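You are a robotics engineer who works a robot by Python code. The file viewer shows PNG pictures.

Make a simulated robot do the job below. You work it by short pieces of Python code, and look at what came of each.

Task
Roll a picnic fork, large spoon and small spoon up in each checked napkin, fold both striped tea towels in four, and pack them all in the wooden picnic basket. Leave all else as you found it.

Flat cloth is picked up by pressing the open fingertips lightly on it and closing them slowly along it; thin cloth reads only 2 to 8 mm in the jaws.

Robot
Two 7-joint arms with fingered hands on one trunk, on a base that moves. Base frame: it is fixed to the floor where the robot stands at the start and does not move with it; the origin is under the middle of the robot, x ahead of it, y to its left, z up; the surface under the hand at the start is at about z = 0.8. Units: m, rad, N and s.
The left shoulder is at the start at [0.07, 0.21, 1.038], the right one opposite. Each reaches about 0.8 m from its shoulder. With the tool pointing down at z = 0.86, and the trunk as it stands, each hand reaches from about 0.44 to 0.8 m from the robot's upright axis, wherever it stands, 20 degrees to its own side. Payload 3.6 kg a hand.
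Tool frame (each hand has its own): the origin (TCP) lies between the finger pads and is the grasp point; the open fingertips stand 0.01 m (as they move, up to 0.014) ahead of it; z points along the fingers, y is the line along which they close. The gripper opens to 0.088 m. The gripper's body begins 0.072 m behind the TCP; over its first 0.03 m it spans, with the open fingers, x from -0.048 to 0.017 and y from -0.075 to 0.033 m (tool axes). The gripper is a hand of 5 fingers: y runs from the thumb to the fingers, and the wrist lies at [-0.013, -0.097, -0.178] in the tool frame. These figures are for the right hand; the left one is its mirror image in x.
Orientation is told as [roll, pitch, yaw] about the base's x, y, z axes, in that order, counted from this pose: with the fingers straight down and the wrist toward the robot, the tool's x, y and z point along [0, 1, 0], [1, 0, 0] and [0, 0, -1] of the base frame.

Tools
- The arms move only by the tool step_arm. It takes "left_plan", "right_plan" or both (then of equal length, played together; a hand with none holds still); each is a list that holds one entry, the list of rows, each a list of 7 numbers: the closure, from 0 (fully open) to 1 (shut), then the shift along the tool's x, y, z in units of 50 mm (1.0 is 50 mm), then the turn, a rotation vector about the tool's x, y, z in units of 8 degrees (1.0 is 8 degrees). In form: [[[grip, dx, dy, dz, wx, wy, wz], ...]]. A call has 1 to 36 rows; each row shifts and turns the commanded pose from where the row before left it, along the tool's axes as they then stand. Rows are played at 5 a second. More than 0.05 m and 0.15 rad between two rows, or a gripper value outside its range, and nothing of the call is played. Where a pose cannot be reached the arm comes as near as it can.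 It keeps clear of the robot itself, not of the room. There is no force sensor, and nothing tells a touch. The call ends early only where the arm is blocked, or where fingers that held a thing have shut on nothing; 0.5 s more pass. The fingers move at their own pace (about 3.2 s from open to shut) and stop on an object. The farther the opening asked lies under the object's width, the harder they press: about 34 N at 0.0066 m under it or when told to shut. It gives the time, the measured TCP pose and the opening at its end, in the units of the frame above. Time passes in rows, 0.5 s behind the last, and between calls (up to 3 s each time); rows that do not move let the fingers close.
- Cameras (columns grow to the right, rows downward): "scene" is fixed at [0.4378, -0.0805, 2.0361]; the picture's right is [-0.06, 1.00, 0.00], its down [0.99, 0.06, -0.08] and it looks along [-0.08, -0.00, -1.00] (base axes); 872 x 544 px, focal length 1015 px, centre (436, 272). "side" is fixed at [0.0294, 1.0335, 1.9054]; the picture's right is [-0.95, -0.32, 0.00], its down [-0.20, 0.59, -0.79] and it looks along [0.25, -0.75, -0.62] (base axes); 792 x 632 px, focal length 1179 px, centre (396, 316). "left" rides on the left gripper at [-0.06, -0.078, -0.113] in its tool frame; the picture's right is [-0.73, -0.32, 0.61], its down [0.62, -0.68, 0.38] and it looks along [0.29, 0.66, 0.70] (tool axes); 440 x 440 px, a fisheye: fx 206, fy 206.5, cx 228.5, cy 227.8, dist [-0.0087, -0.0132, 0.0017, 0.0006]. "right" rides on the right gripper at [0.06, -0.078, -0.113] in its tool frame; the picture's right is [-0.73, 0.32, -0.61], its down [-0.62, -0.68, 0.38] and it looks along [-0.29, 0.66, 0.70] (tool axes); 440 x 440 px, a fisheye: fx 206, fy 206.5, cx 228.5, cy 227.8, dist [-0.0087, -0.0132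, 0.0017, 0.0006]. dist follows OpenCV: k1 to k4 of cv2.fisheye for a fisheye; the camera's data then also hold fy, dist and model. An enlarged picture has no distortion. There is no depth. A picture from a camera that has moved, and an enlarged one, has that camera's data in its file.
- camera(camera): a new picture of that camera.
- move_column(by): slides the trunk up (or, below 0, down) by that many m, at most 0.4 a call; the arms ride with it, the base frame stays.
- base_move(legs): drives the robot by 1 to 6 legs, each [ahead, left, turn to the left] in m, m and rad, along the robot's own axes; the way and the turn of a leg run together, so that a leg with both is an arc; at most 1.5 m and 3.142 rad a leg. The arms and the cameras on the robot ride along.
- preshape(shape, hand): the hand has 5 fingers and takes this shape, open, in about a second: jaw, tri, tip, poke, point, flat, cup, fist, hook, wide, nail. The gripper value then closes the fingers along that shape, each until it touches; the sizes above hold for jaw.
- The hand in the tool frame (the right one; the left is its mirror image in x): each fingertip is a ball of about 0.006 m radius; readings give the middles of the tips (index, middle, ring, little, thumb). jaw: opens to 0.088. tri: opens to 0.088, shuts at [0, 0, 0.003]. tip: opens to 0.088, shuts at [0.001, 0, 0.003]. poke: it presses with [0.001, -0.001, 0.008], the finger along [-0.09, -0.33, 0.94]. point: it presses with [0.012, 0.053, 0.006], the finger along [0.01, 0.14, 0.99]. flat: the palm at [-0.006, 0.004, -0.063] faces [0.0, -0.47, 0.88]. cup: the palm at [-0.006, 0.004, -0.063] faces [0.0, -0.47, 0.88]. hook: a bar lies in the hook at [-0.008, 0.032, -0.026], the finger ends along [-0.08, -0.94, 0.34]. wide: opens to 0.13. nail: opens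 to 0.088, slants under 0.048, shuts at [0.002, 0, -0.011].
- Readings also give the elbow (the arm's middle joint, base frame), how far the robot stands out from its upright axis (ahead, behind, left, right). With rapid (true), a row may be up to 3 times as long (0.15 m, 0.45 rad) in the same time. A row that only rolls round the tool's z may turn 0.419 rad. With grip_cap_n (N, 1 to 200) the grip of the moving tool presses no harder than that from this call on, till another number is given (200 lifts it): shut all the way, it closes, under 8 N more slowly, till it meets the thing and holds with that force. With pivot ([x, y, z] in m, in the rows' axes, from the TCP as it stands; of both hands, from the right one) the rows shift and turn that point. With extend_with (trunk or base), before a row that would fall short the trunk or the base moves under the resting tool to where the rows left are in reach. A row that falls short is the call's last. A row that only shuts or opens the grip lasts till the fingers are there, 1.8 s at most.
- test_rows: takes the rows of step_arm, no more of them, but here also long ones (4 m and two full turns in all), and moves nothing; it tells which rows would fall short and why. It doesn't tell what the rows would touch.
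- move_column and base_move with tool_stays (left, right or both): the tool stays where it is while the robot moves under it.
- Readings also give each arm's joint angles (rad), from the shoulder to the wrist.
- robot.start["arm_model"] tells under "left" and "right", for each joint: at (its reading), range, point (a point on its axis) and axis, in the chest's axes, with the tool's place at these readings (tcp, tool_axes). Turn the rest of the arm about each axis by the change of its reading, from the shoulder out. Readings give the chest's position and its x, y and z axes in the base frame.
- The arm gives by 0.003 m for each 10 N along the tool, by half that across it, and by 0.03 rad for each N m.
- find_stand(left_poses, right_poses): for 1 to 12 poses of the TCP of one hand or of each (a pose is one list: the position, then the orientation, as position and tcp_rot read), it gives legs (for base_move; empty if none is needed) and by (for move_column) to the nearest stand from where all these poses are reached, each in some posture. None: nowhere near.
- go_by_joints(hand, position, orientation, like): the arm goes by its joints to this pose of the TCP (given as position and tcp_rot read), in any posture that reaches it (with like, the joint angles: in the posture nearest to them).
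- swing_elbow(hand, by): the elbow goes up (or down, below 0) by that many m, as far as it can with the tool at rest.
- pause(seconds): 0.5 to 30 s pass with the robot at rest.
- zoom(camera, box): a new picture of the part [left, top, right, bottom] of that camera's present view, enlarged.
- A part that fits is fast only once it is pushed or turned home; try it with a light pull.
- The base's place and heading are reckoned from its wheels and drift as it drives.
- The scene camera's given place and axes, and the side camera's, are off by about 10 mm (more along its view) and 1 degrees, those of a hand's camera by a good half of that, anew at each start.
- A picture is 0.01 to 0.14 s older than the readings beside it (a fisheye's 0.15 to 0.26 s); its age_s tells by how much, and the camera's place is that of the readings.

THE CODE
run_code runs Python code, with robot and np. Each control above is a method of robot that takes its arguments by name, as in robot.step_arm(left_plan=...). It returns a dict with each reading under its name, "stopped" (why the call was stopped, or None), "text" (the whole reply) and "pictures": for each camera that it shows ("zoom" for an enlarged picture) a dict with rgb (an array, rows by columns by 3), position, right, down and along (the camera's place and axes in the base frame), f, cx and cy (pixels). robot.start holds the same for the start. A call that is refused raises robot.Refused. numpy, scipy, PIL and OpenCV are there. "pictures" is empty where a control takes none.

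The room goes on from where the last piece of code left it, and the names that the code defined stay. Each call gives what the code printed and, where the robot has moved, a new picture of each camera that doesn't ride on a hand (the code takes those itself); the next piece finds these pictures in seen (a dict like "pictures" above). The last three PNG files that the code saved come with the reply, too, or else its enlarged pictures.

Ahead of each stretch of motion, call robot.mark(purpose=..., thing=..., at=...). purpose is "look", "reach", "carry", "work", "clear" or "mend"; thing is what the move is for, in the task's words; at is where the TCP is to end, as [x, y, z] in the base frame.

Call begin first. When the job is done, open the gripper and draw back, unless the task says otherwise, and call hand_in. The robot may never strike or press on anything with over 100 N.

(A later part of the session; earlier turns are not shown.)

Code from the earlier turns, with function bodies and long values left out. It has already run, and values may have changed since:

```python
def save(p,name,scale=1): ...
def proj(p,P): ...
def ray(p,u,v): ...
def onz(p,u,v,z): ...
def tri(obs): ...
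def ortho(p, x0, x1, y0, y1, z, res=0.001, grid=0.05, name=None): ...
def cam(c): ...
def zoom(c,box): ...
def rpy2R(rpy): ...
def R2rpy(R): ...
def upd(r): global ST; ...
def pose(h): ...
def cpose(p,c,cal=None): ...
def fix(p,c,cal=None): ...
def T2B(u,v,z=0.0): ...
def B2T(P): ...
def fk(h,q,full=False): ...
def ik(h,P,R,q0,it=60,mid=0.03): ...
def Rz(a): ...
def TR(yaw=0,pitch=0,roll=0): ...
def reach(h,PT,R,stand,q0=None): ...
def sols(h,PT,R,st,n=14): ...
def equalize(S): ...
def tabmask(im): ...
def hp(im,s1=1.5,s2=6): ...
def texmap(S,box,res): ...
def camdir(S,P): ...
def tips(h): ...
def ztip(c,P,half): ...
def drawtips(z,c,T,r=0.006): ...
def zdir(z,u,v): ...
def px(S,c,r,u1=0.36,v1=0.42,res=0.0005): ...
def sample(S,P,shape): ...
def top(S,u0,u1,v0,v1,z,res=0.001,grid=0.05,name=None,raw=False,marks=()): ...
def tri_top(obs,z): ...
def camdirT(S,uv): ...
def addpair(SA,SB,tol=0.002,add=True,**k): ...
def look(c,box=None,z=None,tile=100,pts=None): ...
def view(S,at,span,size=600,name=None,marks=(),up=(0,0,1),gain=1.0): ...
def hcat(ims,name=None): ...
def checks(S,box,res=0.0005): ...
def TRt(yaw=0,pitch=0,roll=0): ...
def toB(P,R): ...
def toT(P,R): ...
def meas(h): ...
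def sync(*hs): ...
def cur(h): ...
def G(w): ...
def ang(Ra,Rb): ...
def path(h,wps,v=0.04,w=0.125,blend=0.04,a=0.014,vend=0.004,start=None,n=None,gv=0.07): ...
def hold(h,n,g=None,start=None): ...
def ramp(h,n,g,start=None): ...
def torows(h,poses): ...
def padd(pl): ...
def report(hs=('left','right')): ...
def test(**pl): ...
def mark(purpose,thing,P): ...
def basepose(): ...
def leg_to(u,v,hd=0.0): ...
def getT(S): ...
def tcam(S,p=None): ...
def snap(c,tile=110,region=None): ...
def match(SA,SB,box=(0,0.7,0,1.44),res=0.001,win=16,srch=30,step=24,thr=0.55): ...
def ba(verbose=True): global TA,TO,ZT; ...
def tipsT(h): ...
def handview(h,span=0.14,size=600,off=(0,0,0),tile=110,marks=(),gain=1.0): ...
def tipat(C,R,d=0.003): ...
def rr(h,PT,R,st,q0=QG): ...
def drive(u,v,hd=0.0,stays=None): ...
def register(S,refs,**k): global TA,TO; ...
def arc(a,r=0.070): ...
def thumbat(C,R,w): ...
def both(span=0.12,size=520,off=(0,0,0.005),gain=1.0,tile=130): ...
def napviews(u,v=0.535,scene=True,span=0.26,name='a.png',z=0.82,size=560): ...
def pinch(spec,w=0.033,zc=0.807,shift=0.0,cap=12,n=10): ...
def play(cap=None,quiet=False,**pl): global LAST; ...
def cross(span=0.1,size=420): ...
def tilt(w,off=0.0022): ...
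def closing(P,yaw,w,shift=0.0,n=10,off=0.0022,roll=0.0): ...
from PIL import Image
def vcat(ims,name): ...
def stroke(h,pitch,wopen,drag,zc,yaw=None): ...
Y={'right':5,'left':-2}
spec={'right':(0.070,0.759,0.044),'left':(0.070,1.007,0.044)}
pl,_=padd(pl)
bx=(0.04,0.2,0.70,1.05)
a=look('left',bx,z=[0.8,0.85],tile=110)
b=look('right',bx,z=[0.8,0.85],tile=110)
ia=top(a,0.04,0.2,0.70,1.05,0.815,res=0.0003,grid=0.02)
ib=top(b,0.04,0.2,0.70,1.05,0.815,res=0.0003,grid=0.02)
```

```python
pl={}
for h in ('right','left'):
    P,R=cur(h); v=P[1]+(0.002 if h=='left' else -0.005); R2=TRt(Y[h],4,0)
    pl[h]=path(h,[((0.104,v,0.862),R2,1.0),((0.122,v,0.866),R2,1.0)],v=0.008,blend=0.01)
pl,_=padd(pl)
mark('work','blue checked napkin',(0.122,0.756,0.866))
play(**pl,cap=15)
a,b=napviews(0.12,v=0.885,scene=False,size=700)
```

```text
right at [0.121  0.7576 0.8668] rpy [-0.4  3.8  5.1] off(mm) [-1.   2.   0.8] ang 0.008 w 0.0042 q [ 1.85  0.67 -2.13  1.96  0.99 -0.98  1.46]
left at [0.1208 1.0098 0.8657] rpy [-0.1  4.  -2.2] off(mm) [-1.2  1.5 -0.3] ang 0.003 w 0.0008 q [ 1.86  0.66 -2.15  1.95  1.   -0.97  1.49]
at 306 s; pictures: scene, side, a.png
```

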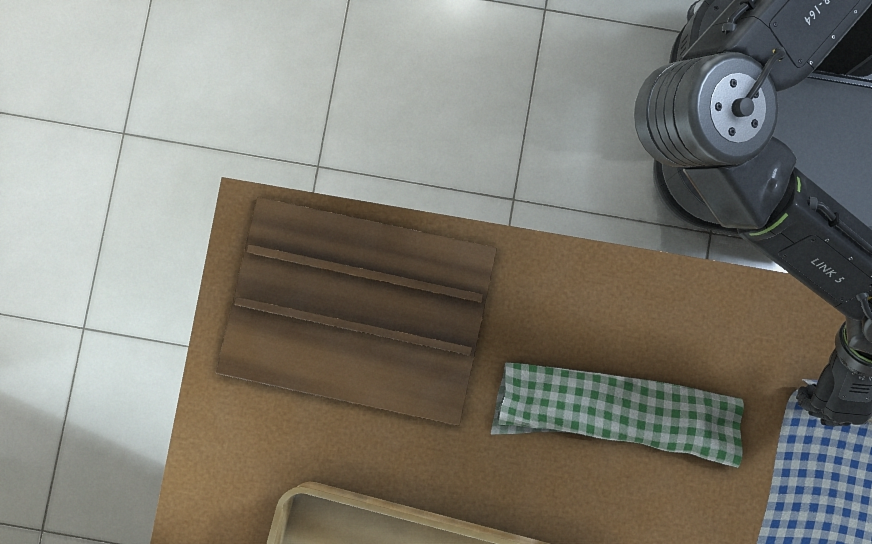

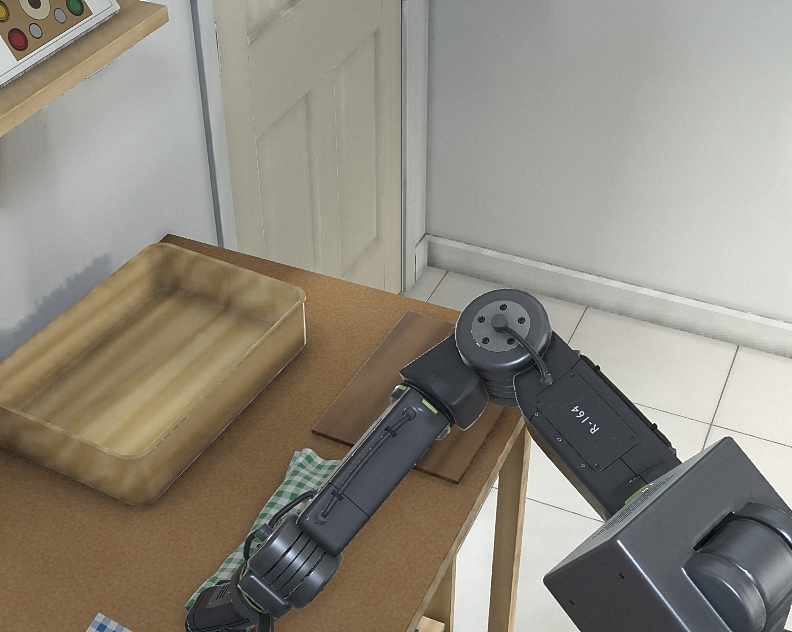

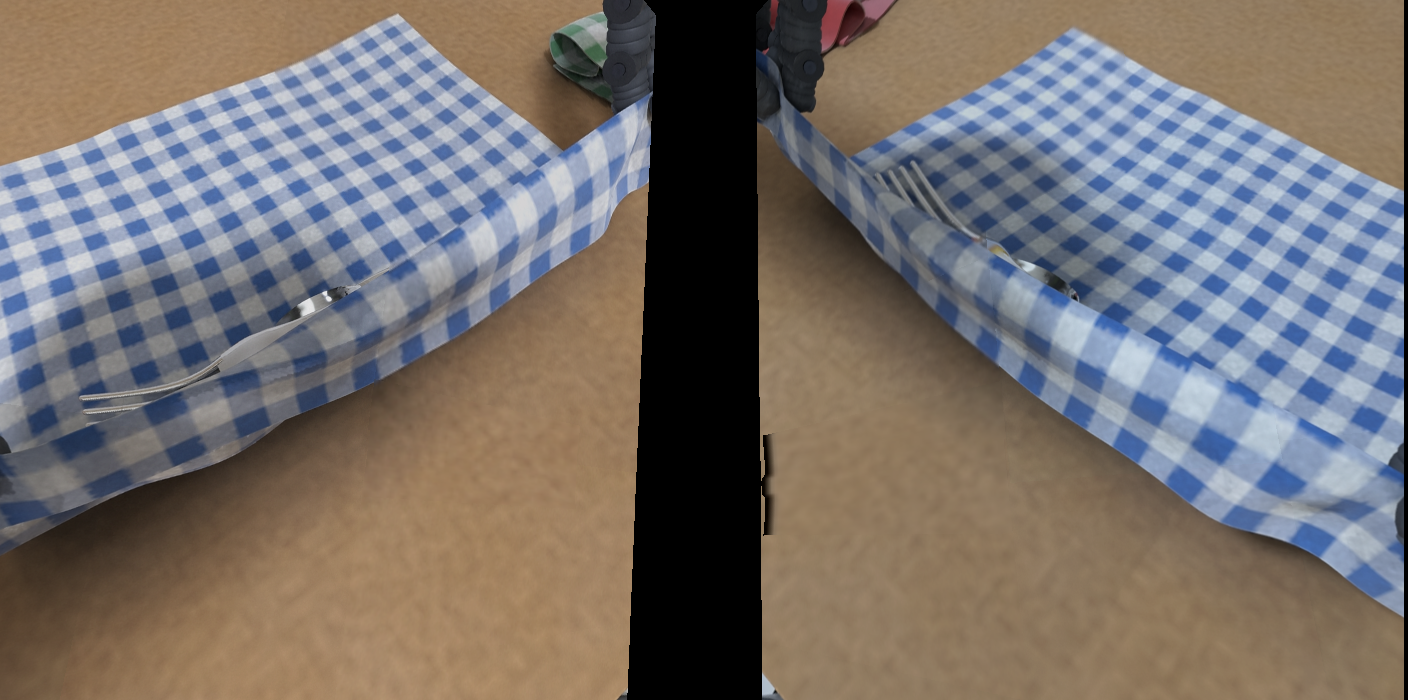

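```python
pl={}
for h in ('right','left'):
    P,R=cur(h); v=P[1]; y=Y[h]
    pl[h]=path(h,[((0.145,v,0.852),TRt(y,8,0),1.0),((0.160,v,0.832),TRt(y,10,0),1.0)],v=0.01,blend=0.012)
pl,_=padd(pl)
for h in pl:
    P,R,g=pl[h][-1]; v=P[1]; y=Y[h]
    p=[(P,R,G(0.006))]
    p+=path(h,[((0.172,v,0.828),TRt(y,4,0),G(0.026),0.005),((0.205,v,0.823),TRt(y,-4,0),G(0.034),0.009),((0.235,v,0.845),TRt(y,-2,0),G(0.044),0.012)],start=p[0],blend=0.008)
    pl[h]+=p
pl,_=padd(pl); r=test(**pl)
mark('work','blue checked napkin',pl['right'][-1][0])
play(**pl,cap=12)
a,b=napviews(0.17,v=0.885,scene=False,size=700)
```

```text
test n=23: every row is in reach
left fingertips at the last pose, as now bent (base frame): [[0.579, 0.614, 0.842], [0.579, 0.629, 0.843], [0.577, 0.643, 0.845], [0.58, 0.656, 0.855], [0.569, 0.621, 0.844]]
right fingertips at the last pose, as now bent (base frame): [[0.554, 0.376, 0.843], [0.553, 0.361, 0.843], [0.547, 0.347, 0.845], [0.549, 0.335, 0.857], [0.543, 0.372, 0.845]]
right at [0.234  0.7583 0.8453] rpy [-0.1 -2.1  5.2] off(mm) [-1.   2.8  0.3] ang 0.005 w 0.0431 q [ 1.72  0.5  -2.12  1.49  1.01 -0.76  1.29]
left at [0.2344 1.0096 0.845 ] rpy [-0.3 -2.1 -2. ] off(mm) [-0.6  1.2  0. ] ang 0.005 w 0.0434 q [ 1.73  0.48 -2.14  1.48  1.02 -0.76  1.33]
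at 312 s; pictures: scene, side, a.png
```

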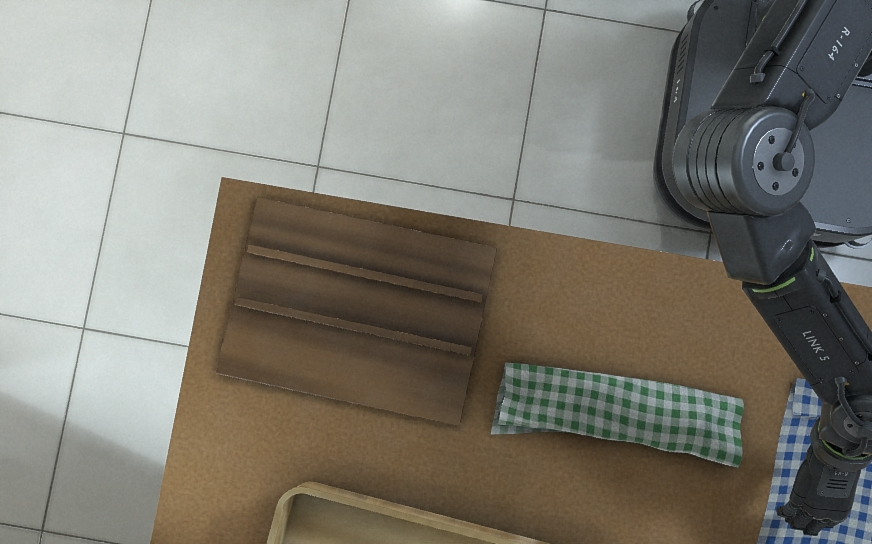

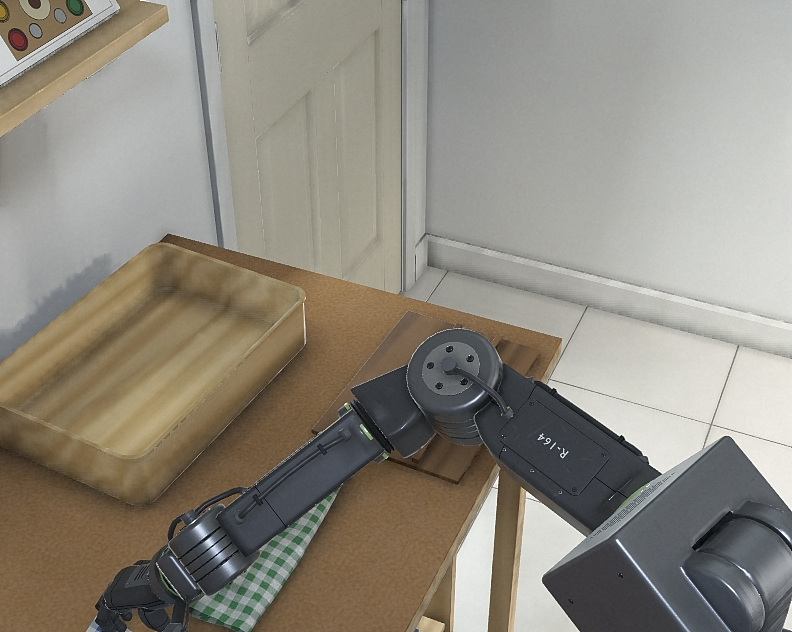

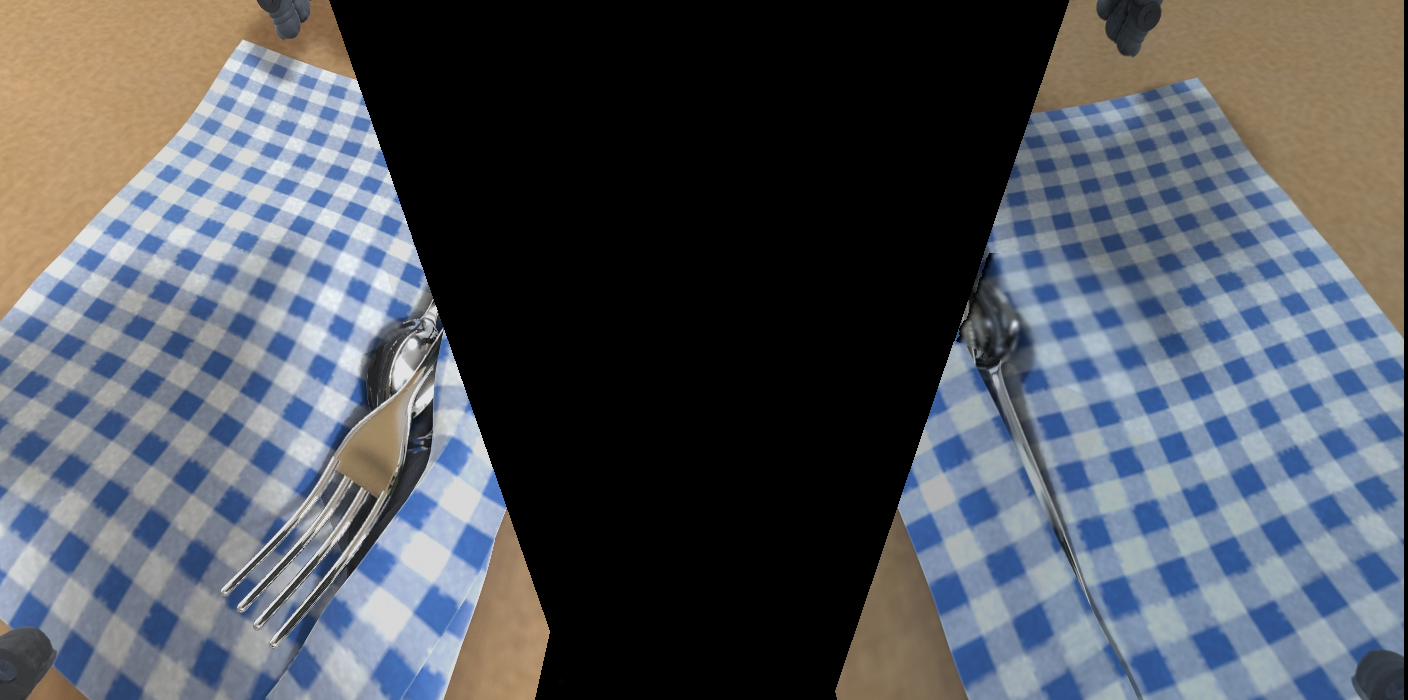

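```python
bx=(0.04,0.36,0.70,1.06)
a=look('left',bx,z=[0.8,0.83],tile=110); b=look('right',bx,z=[0.8,0.83],tile=110)
ia=top(a,0.04,0.36,0.70,1.06,0.81,res=0.00045,grid=0.02); ib=top(b,0.04,0.36,0.70,1.06,0.81,res=0.00045,grid=0.02)
hcat([ia,ib],'a.png')
ra=robot.camera(camera='left')['pictures']['left']['rgb']; rb=robot.camera(camera='right')['pictures']['right']['rgb']
Image.fromarray(np.hstack([ra,rb])).resize((1760,880),Image.LANCZOS).save('b.png')
```

```text
at 312 s; pictures: a.png, b.png
```

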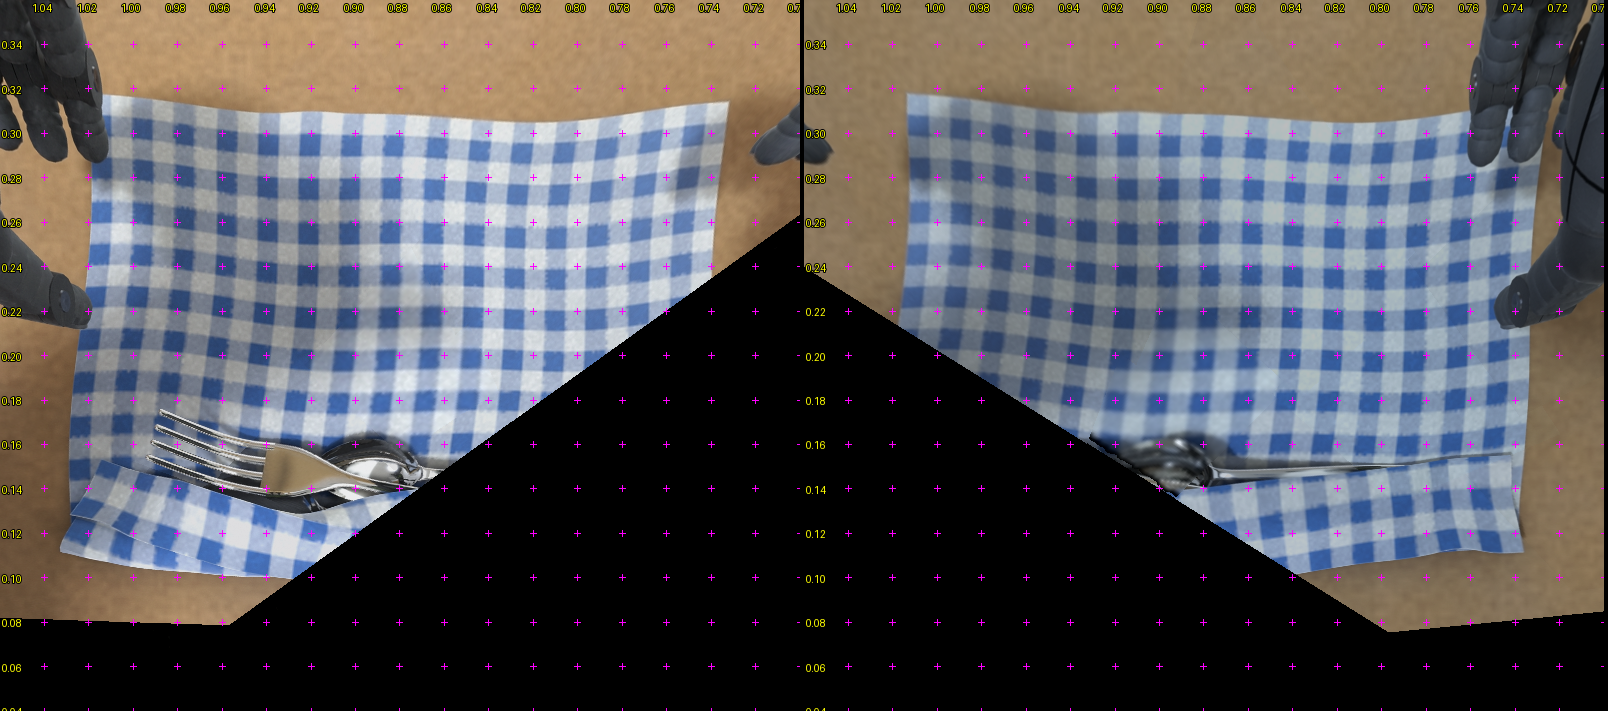

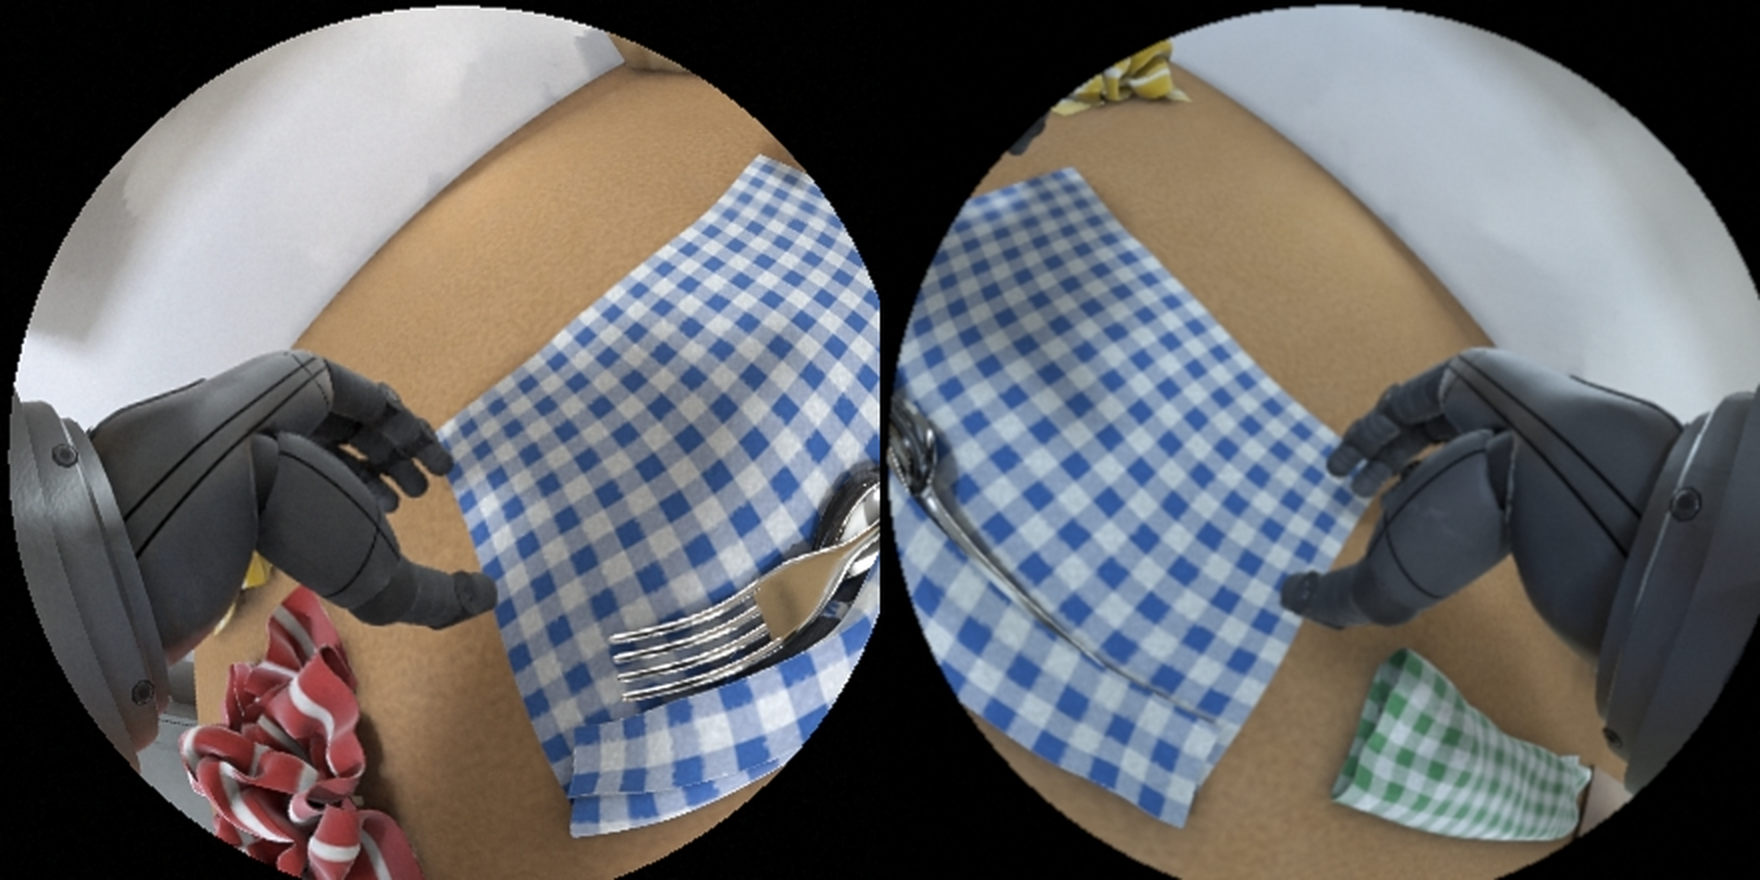

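```python
pl={}
for h,v in (('right',0.762),('left',1.008)):
    R=TRt(Y[h],-6,0)
    pl[h]=path(h,[((0.19,v,0.862),R,G(0.044)),((0.125,v,0.86),R,G(0.044)),((0.115,v,0.845),R,G(0.044))],v=0.025,blend=0.02)
pl,_=padd(pl); r=test(**pl)
mark('mend','blue checked napkin',pl['right'][-1][0])
play(**pl,cap=12)
bx=(0.06,0.2,0.70,1.06)
a=look('left',bx,z=[0.8,0.84],tile=80); b=look('right',bx,z=[0.8,0.84],tile=80)
i1=np.hstack([view(a,(0.125,1.005,0.812),0.09,450)['rgb'],view(a,(0.125,0.9,0.812),0.16,450)['rgb'],view(a,(0.125,0.77,0.812),0.1,450)['rgb']])
i2=np.hstack([view(b,(0.125,1.0,0.812),0.1,450)['rgb'],view(b,(0.125,0.88,0.812),0.16,450)['rgb'],view(b,(0.125,0.76,0.812),0.09,450)['rgb']])
vcat([i1,i2],'a.png')
ia=top(a,0.06,0.2,0.70,1.05,0.815,res=0.0003,grid=0.02); ib=top(b,0.06,0.2,0.70,1.05,0.815,res=0.0003,grid=0.02)
vcat([ia,ib],'b.png')
```

```text
test n=7: every row is in reach
left fingertips at the last pose, as now bent (base frame): [[0.482, 0.624, 0.845], [0.484, 0.638, 0.845], [0.486, 0.653, 0.848], [0.488, 0.664, 0.858], [0.426, 0.637, 0.84]]
right fingertips at the last pose, as now bent (base frame): [[0.456, 0.394, 0.845], [0.455, 0.38, 0.845], [0.454, 0.366, 0.848], [0.455, 0.353, 0.858], [0.4, 0.389, 0.84]]
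right at [0.1136 0.7644 0.8457] rpy [ 0.1 -5.9  5.2] off(mm) [-1.4  2.4  0.7] ang 0.005 w 0.0431 q [ 1.76  0.69 -2.15  2.07  0.61 -1.04  1.71]
left at [0.114  1.0097 0.8451] rpy [-0.1 -5.9 -2. ] off(mm) [-1.   1.7  0.1] ang 0.003 w 0.0434 q [ 1.77  0.69 -2.17  2.06  0.62 -1.04  1.74]
at 314 s; pictures: scene, side, a.png, b.png
```

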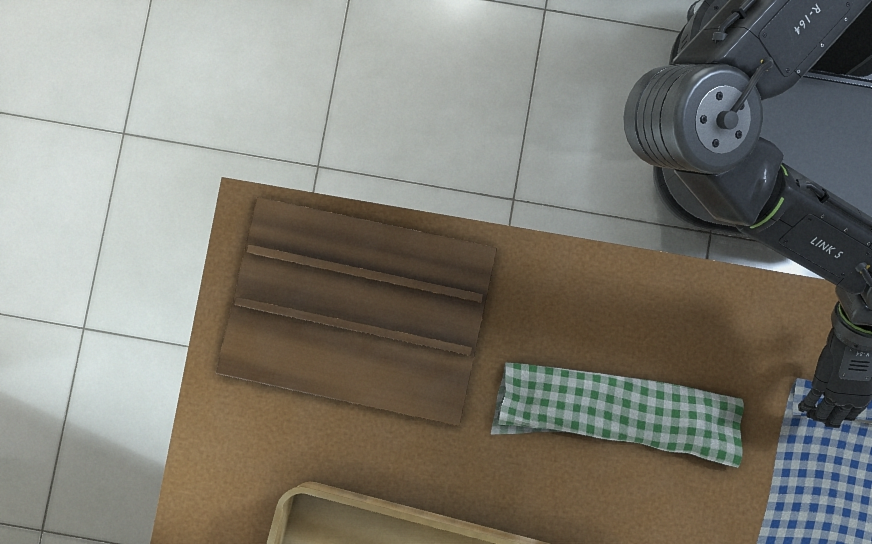

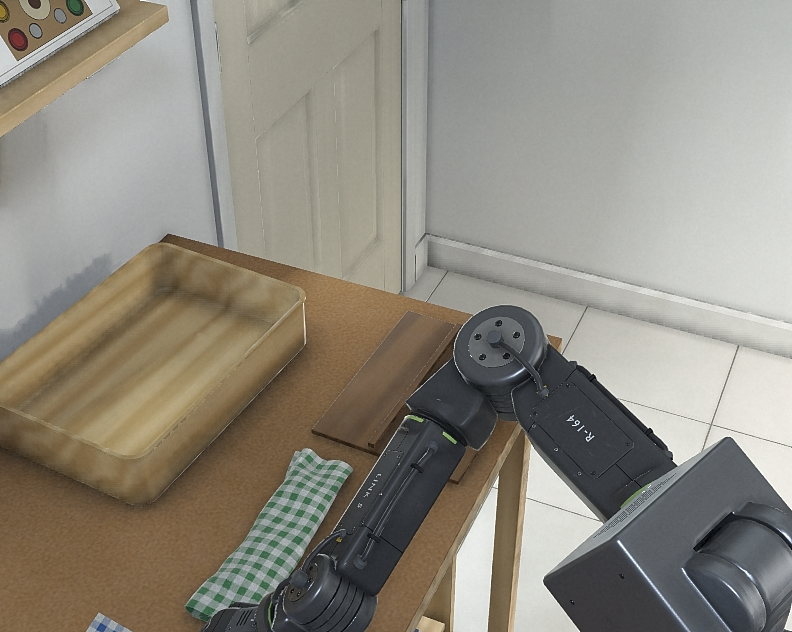

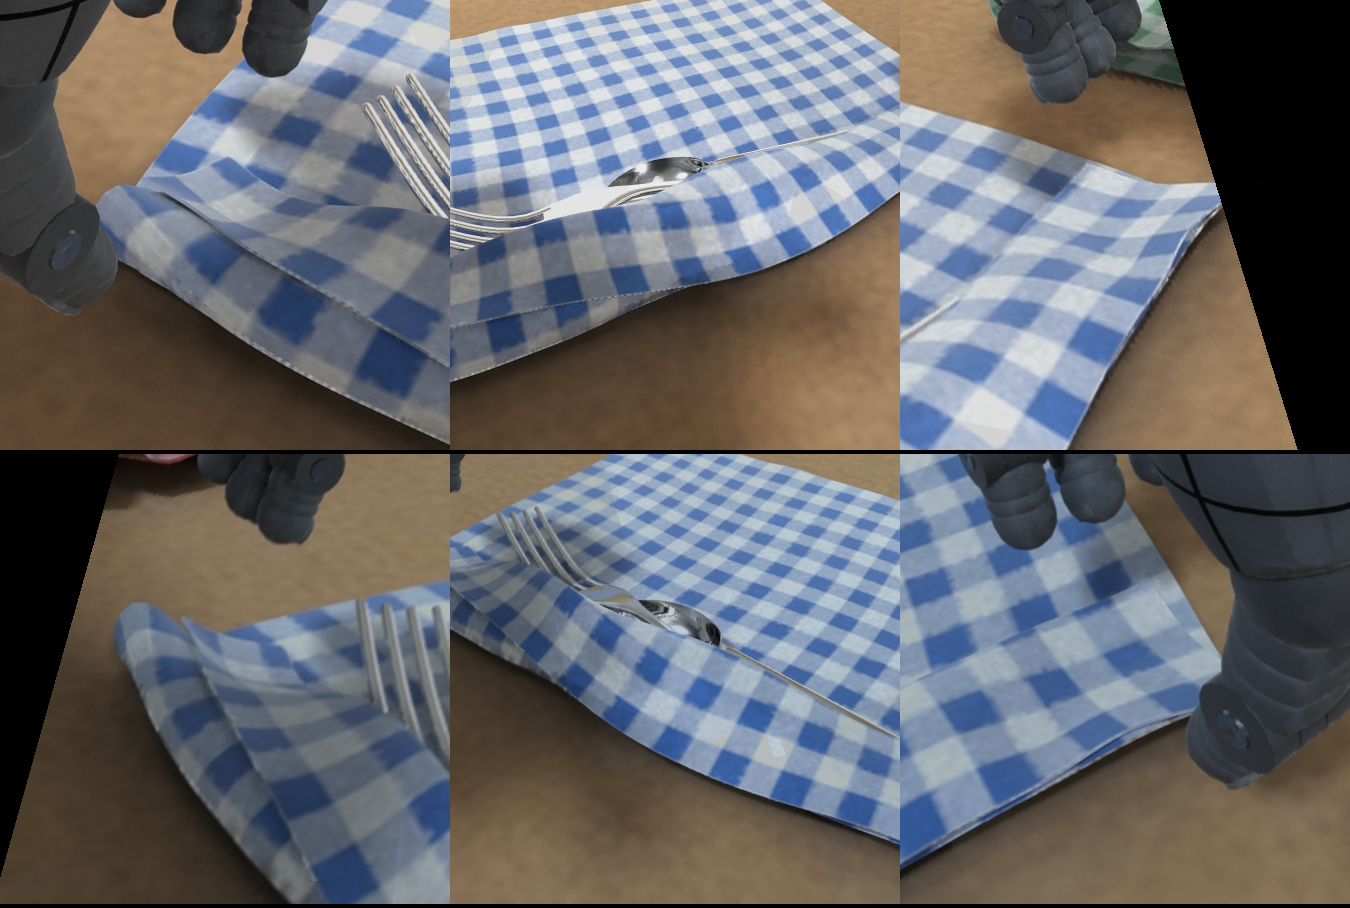

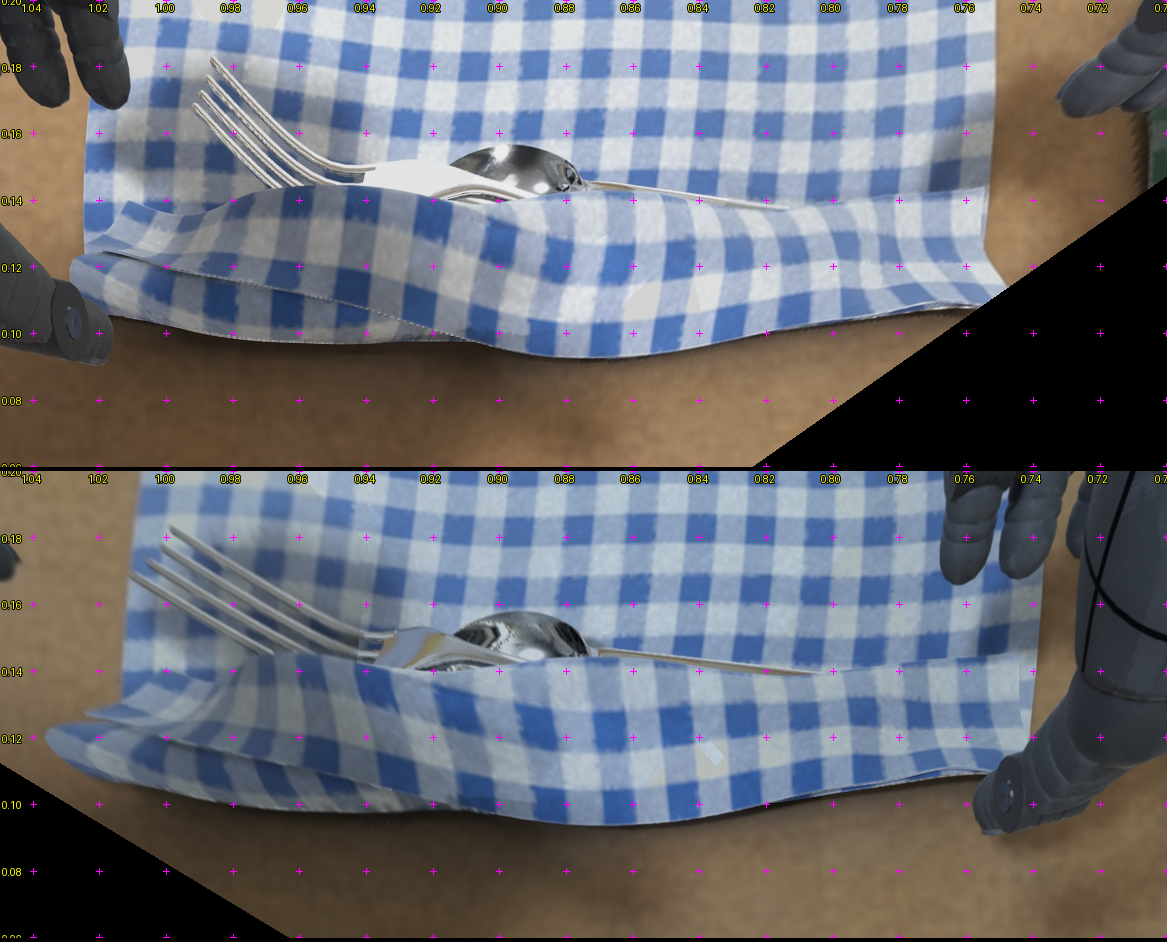

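```python
w=0.066; R=TRt(10,-15,0); v=0.858
def th(u,z,w=w,R=R,v=v): return thumbat(np.array([u,v,z]),R,w)
pr=path('right',[(th(0.075,0.85,v=0.80),R,G(w)),(th(0.072,0.835),R,G(w)),(th(0.076,0.8092),R,G(w),0.012),(th(0.0975,0.8088),R,G(w),0.006)],v=0.025,blend=0.012)
pL=path('left',[((0.12,1.06,0.885),TRt(-5,0,0),G(0.044))],v=0.025)
pl,_=padd({'right':pr,'left':pL}); r=test(**pl)
if 'every row' in r['text']:
    mark('mend','blue checked napkin',pl['right'][-1][0])
    play(**pl,cap=12)
    a=look('left',(0.05,0.2,0.78,1.0),z=[0.8,0.85],tile=80)
    hcat([view(a,(0.115,0.87,0.82),0.16,640),handview('right',span=0.16,size=640,off=(0,-0.02,0))[0]],'a.png')
```

```text
test n=13: every row is in reach
left fingertips at the last pose, as now bent (base frame): [[0.492, 0.674, 0.882], [0.495, 0.688, 0.882], [0.497, 0.701, 0.885], [0.502, 0.713, 0.895], [0.437, 0.69, 0.883]]
right fingertips at the last pose, as now bent (base frame): [[0.485, 0.496, 0.826], [0.486, 0.482, 0.826], [0.486, 0.468, 0.829], [0.486, 0.455, 0.839], [0.431, 0.486, 0.812]]
right at [0.1325 0.8669 0.8216] rpy [ -0.2 -15.   10.2] off(mm) [-1.5  2.5  0.3] ang 0.004 w 0.0661 q [ 1.59  0.4  -2.09  1.9   0.39 -1.13  1.86]
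left at [0.1189 1.0619 0.885 ] rpy [-0.2 -0.1 -4.9] off(mm) [-1.1  1.9  0. ] ang 0.004 w 0.0434 q [ 1.9   0.86 -2.16  2.04  0.93 -0.92  1.36]
at 318 s; pictures: scene, side, a.png
```

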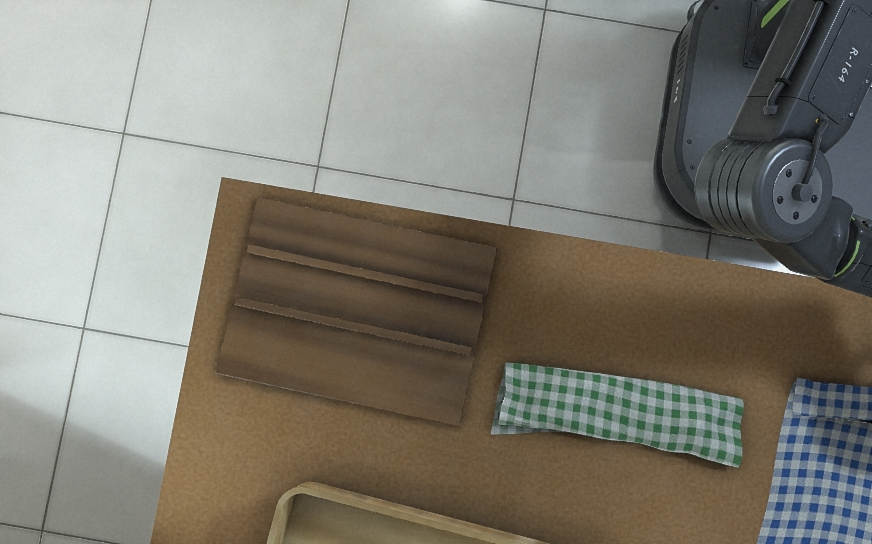

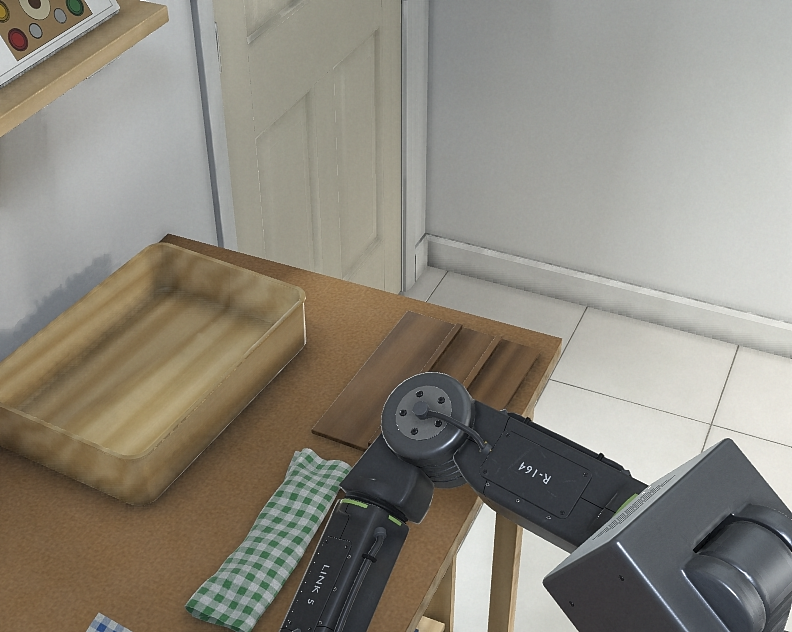

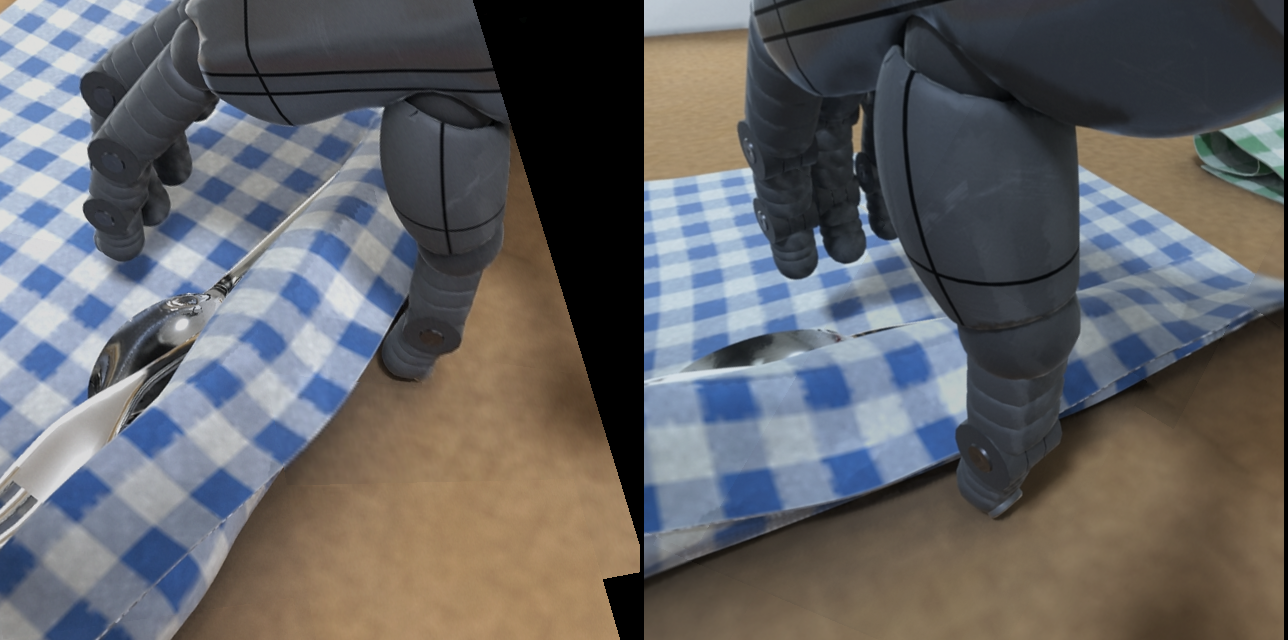

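```python
R2=TRt(10,-8,0)
pr=path('right',[(th(0.101,0.818),R,G(w),0.005),(th(0.106,0.830,w=0.05,R=R2),R2,G(0.05),0.006)],v=0.006,blend=0.005)
mark('mend','blue checked napkin',pr[-1][0])
play(right=pr,cap=12)
a=look('left',(0.05,0.2,0.78,1.0),z=[0.8,0.85],tile=80)
hcat([view(a,(0.115,0.87,0.83),0.16,640),handview('right',span=0.16,size=640,off=(0,-0.02,0))[0]],'a.png')
```

```text
right at [0.1349 0.8654 0.8369] rpy [-0.2 -8.  10.2] off(mm) [-1.   2.1  0.1] ang 0.004 w 0.0468 q [ 1.68  0.4  -2.07  1.86  0.63 -1.05  1.73]
at 320 s; pictures: scene, side, a.png
```

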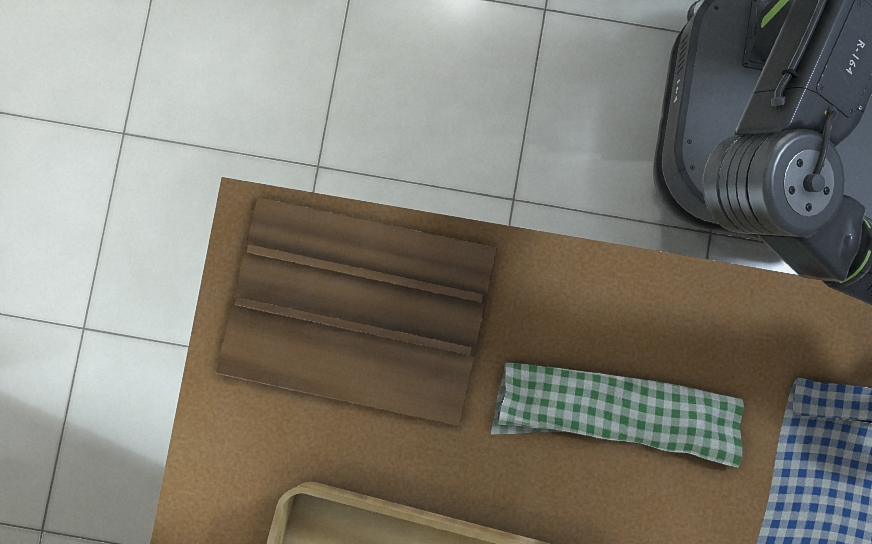

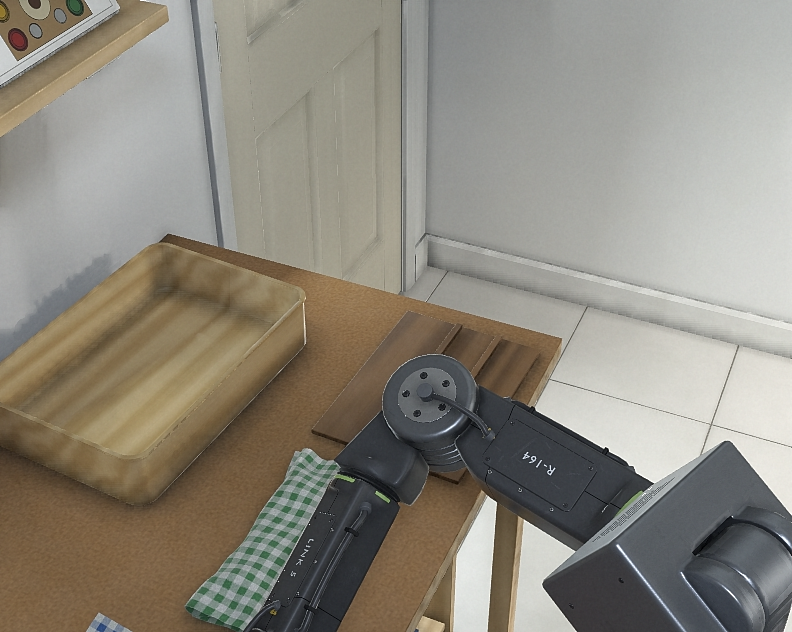

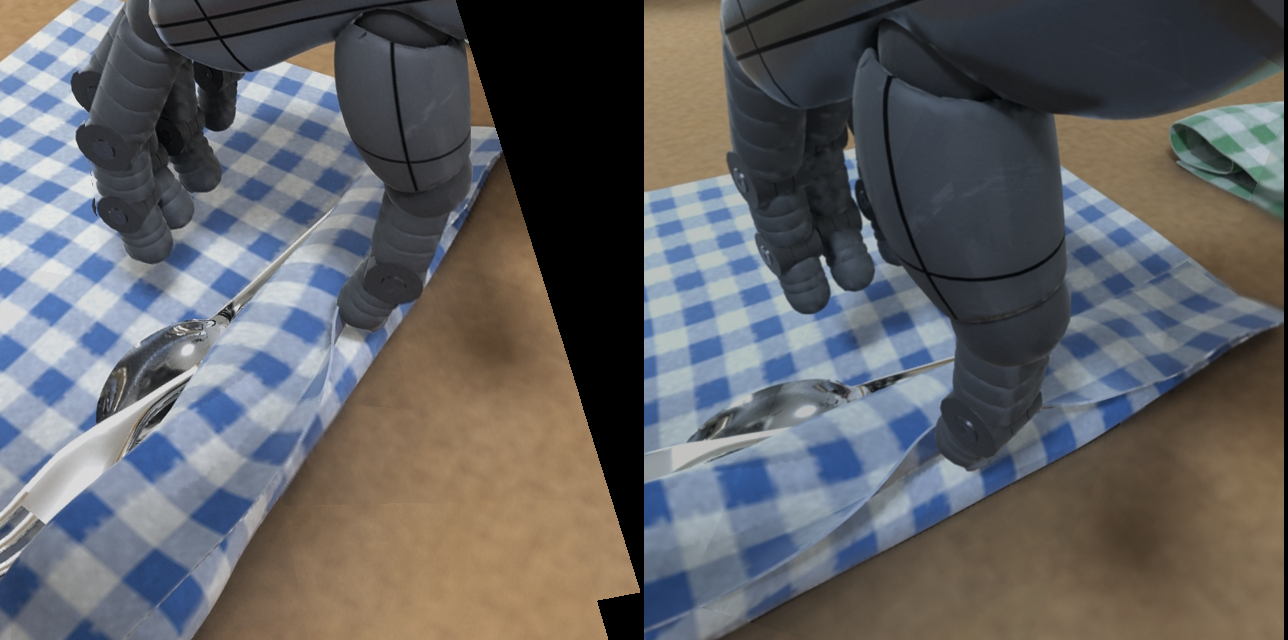

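```python
R3=TRt(10,-4,0)
pr=path('right',[(th(0.120,0.832,w=0.03,R=R3),R3,G(0.03),0.004),(th(0.132,0.835,w=0.005,R=R3),R3,G(0.005),0.004)],v=0.004,blend=0.004,gv=0.06)
pr+=[(pr[-1][0],R3,1.0)]*2
mark('mend','blue checked napkin',pr[-1][0])
try: play(right=pr,cap=10)
except RuntimeError: pass
a=look('left',(0.05,0.2,0.78,1.0),z=[0.8,0.85],tile=80)
hcat([view(a,(0.125,0.87,0.83),0.18,640),handview('right',span=0.18,size=640,off=(0,0,0))[0]],'a.png')
```

```text
right at [0.1397 0.8616 0.8375] rpy [-0.3 -4.1 10.2] off(mm) [-0.4  2.2 -0.6] ang 0.006 w 0.0 q [ 1.7   0.39 -2.06  1.81  0.76 -1.01  1.64]
at 326 s; pictures: scene, side, a.png
```

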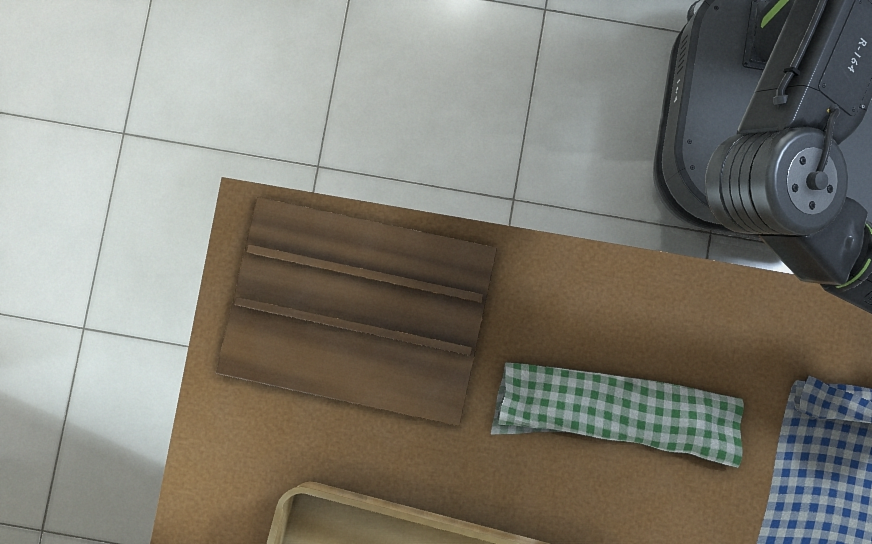

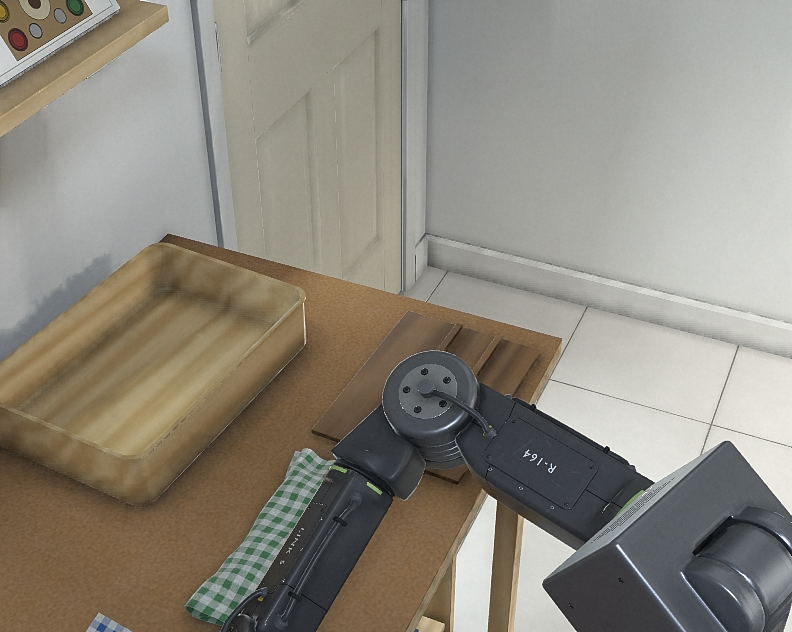

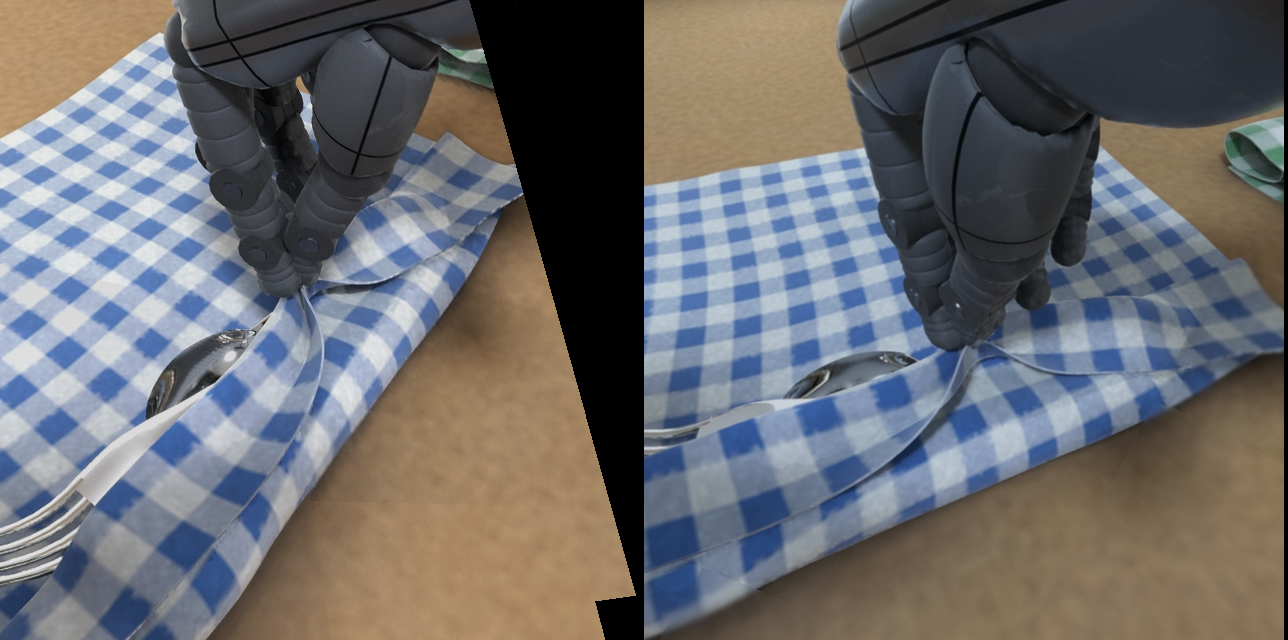

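```python
P,R=cur('right'); v=P[1]
pr=path('right',[((0.145,v,0.862),R3,1.0),((0.168,v,0.864),R3,1.0)],v=0.007,blend=0.01)
mark('work','blue checked napkin',pr[-1][0])
try: play(right=pr,cap=10)
except RuntimeError: pass
a=look('left',(0.05,0.22,0.72,1.04),z=[0.8,0.87],tile=90)
b=look('right',(0.05,0.22,0.72,1.04),z=[0.8,0.87],tile=90)
hcat([view(a,(0.14,0.9,0.83),0.26,640),view(b,(0.15,0.88,0.83),0.26,640)],'a.png')
```

```text
right at [0.1673 0.8617 0.8638] rpy [-0.3 -4.  10.2] off(mm) [-0.7  2.3 -0.2] ang 0.006 w 0.0 q [ 1.74  0.38 -2.04  1.72  0.86 -0.96  1.53]
at 330 s; pictures: scene, side, a.png
```

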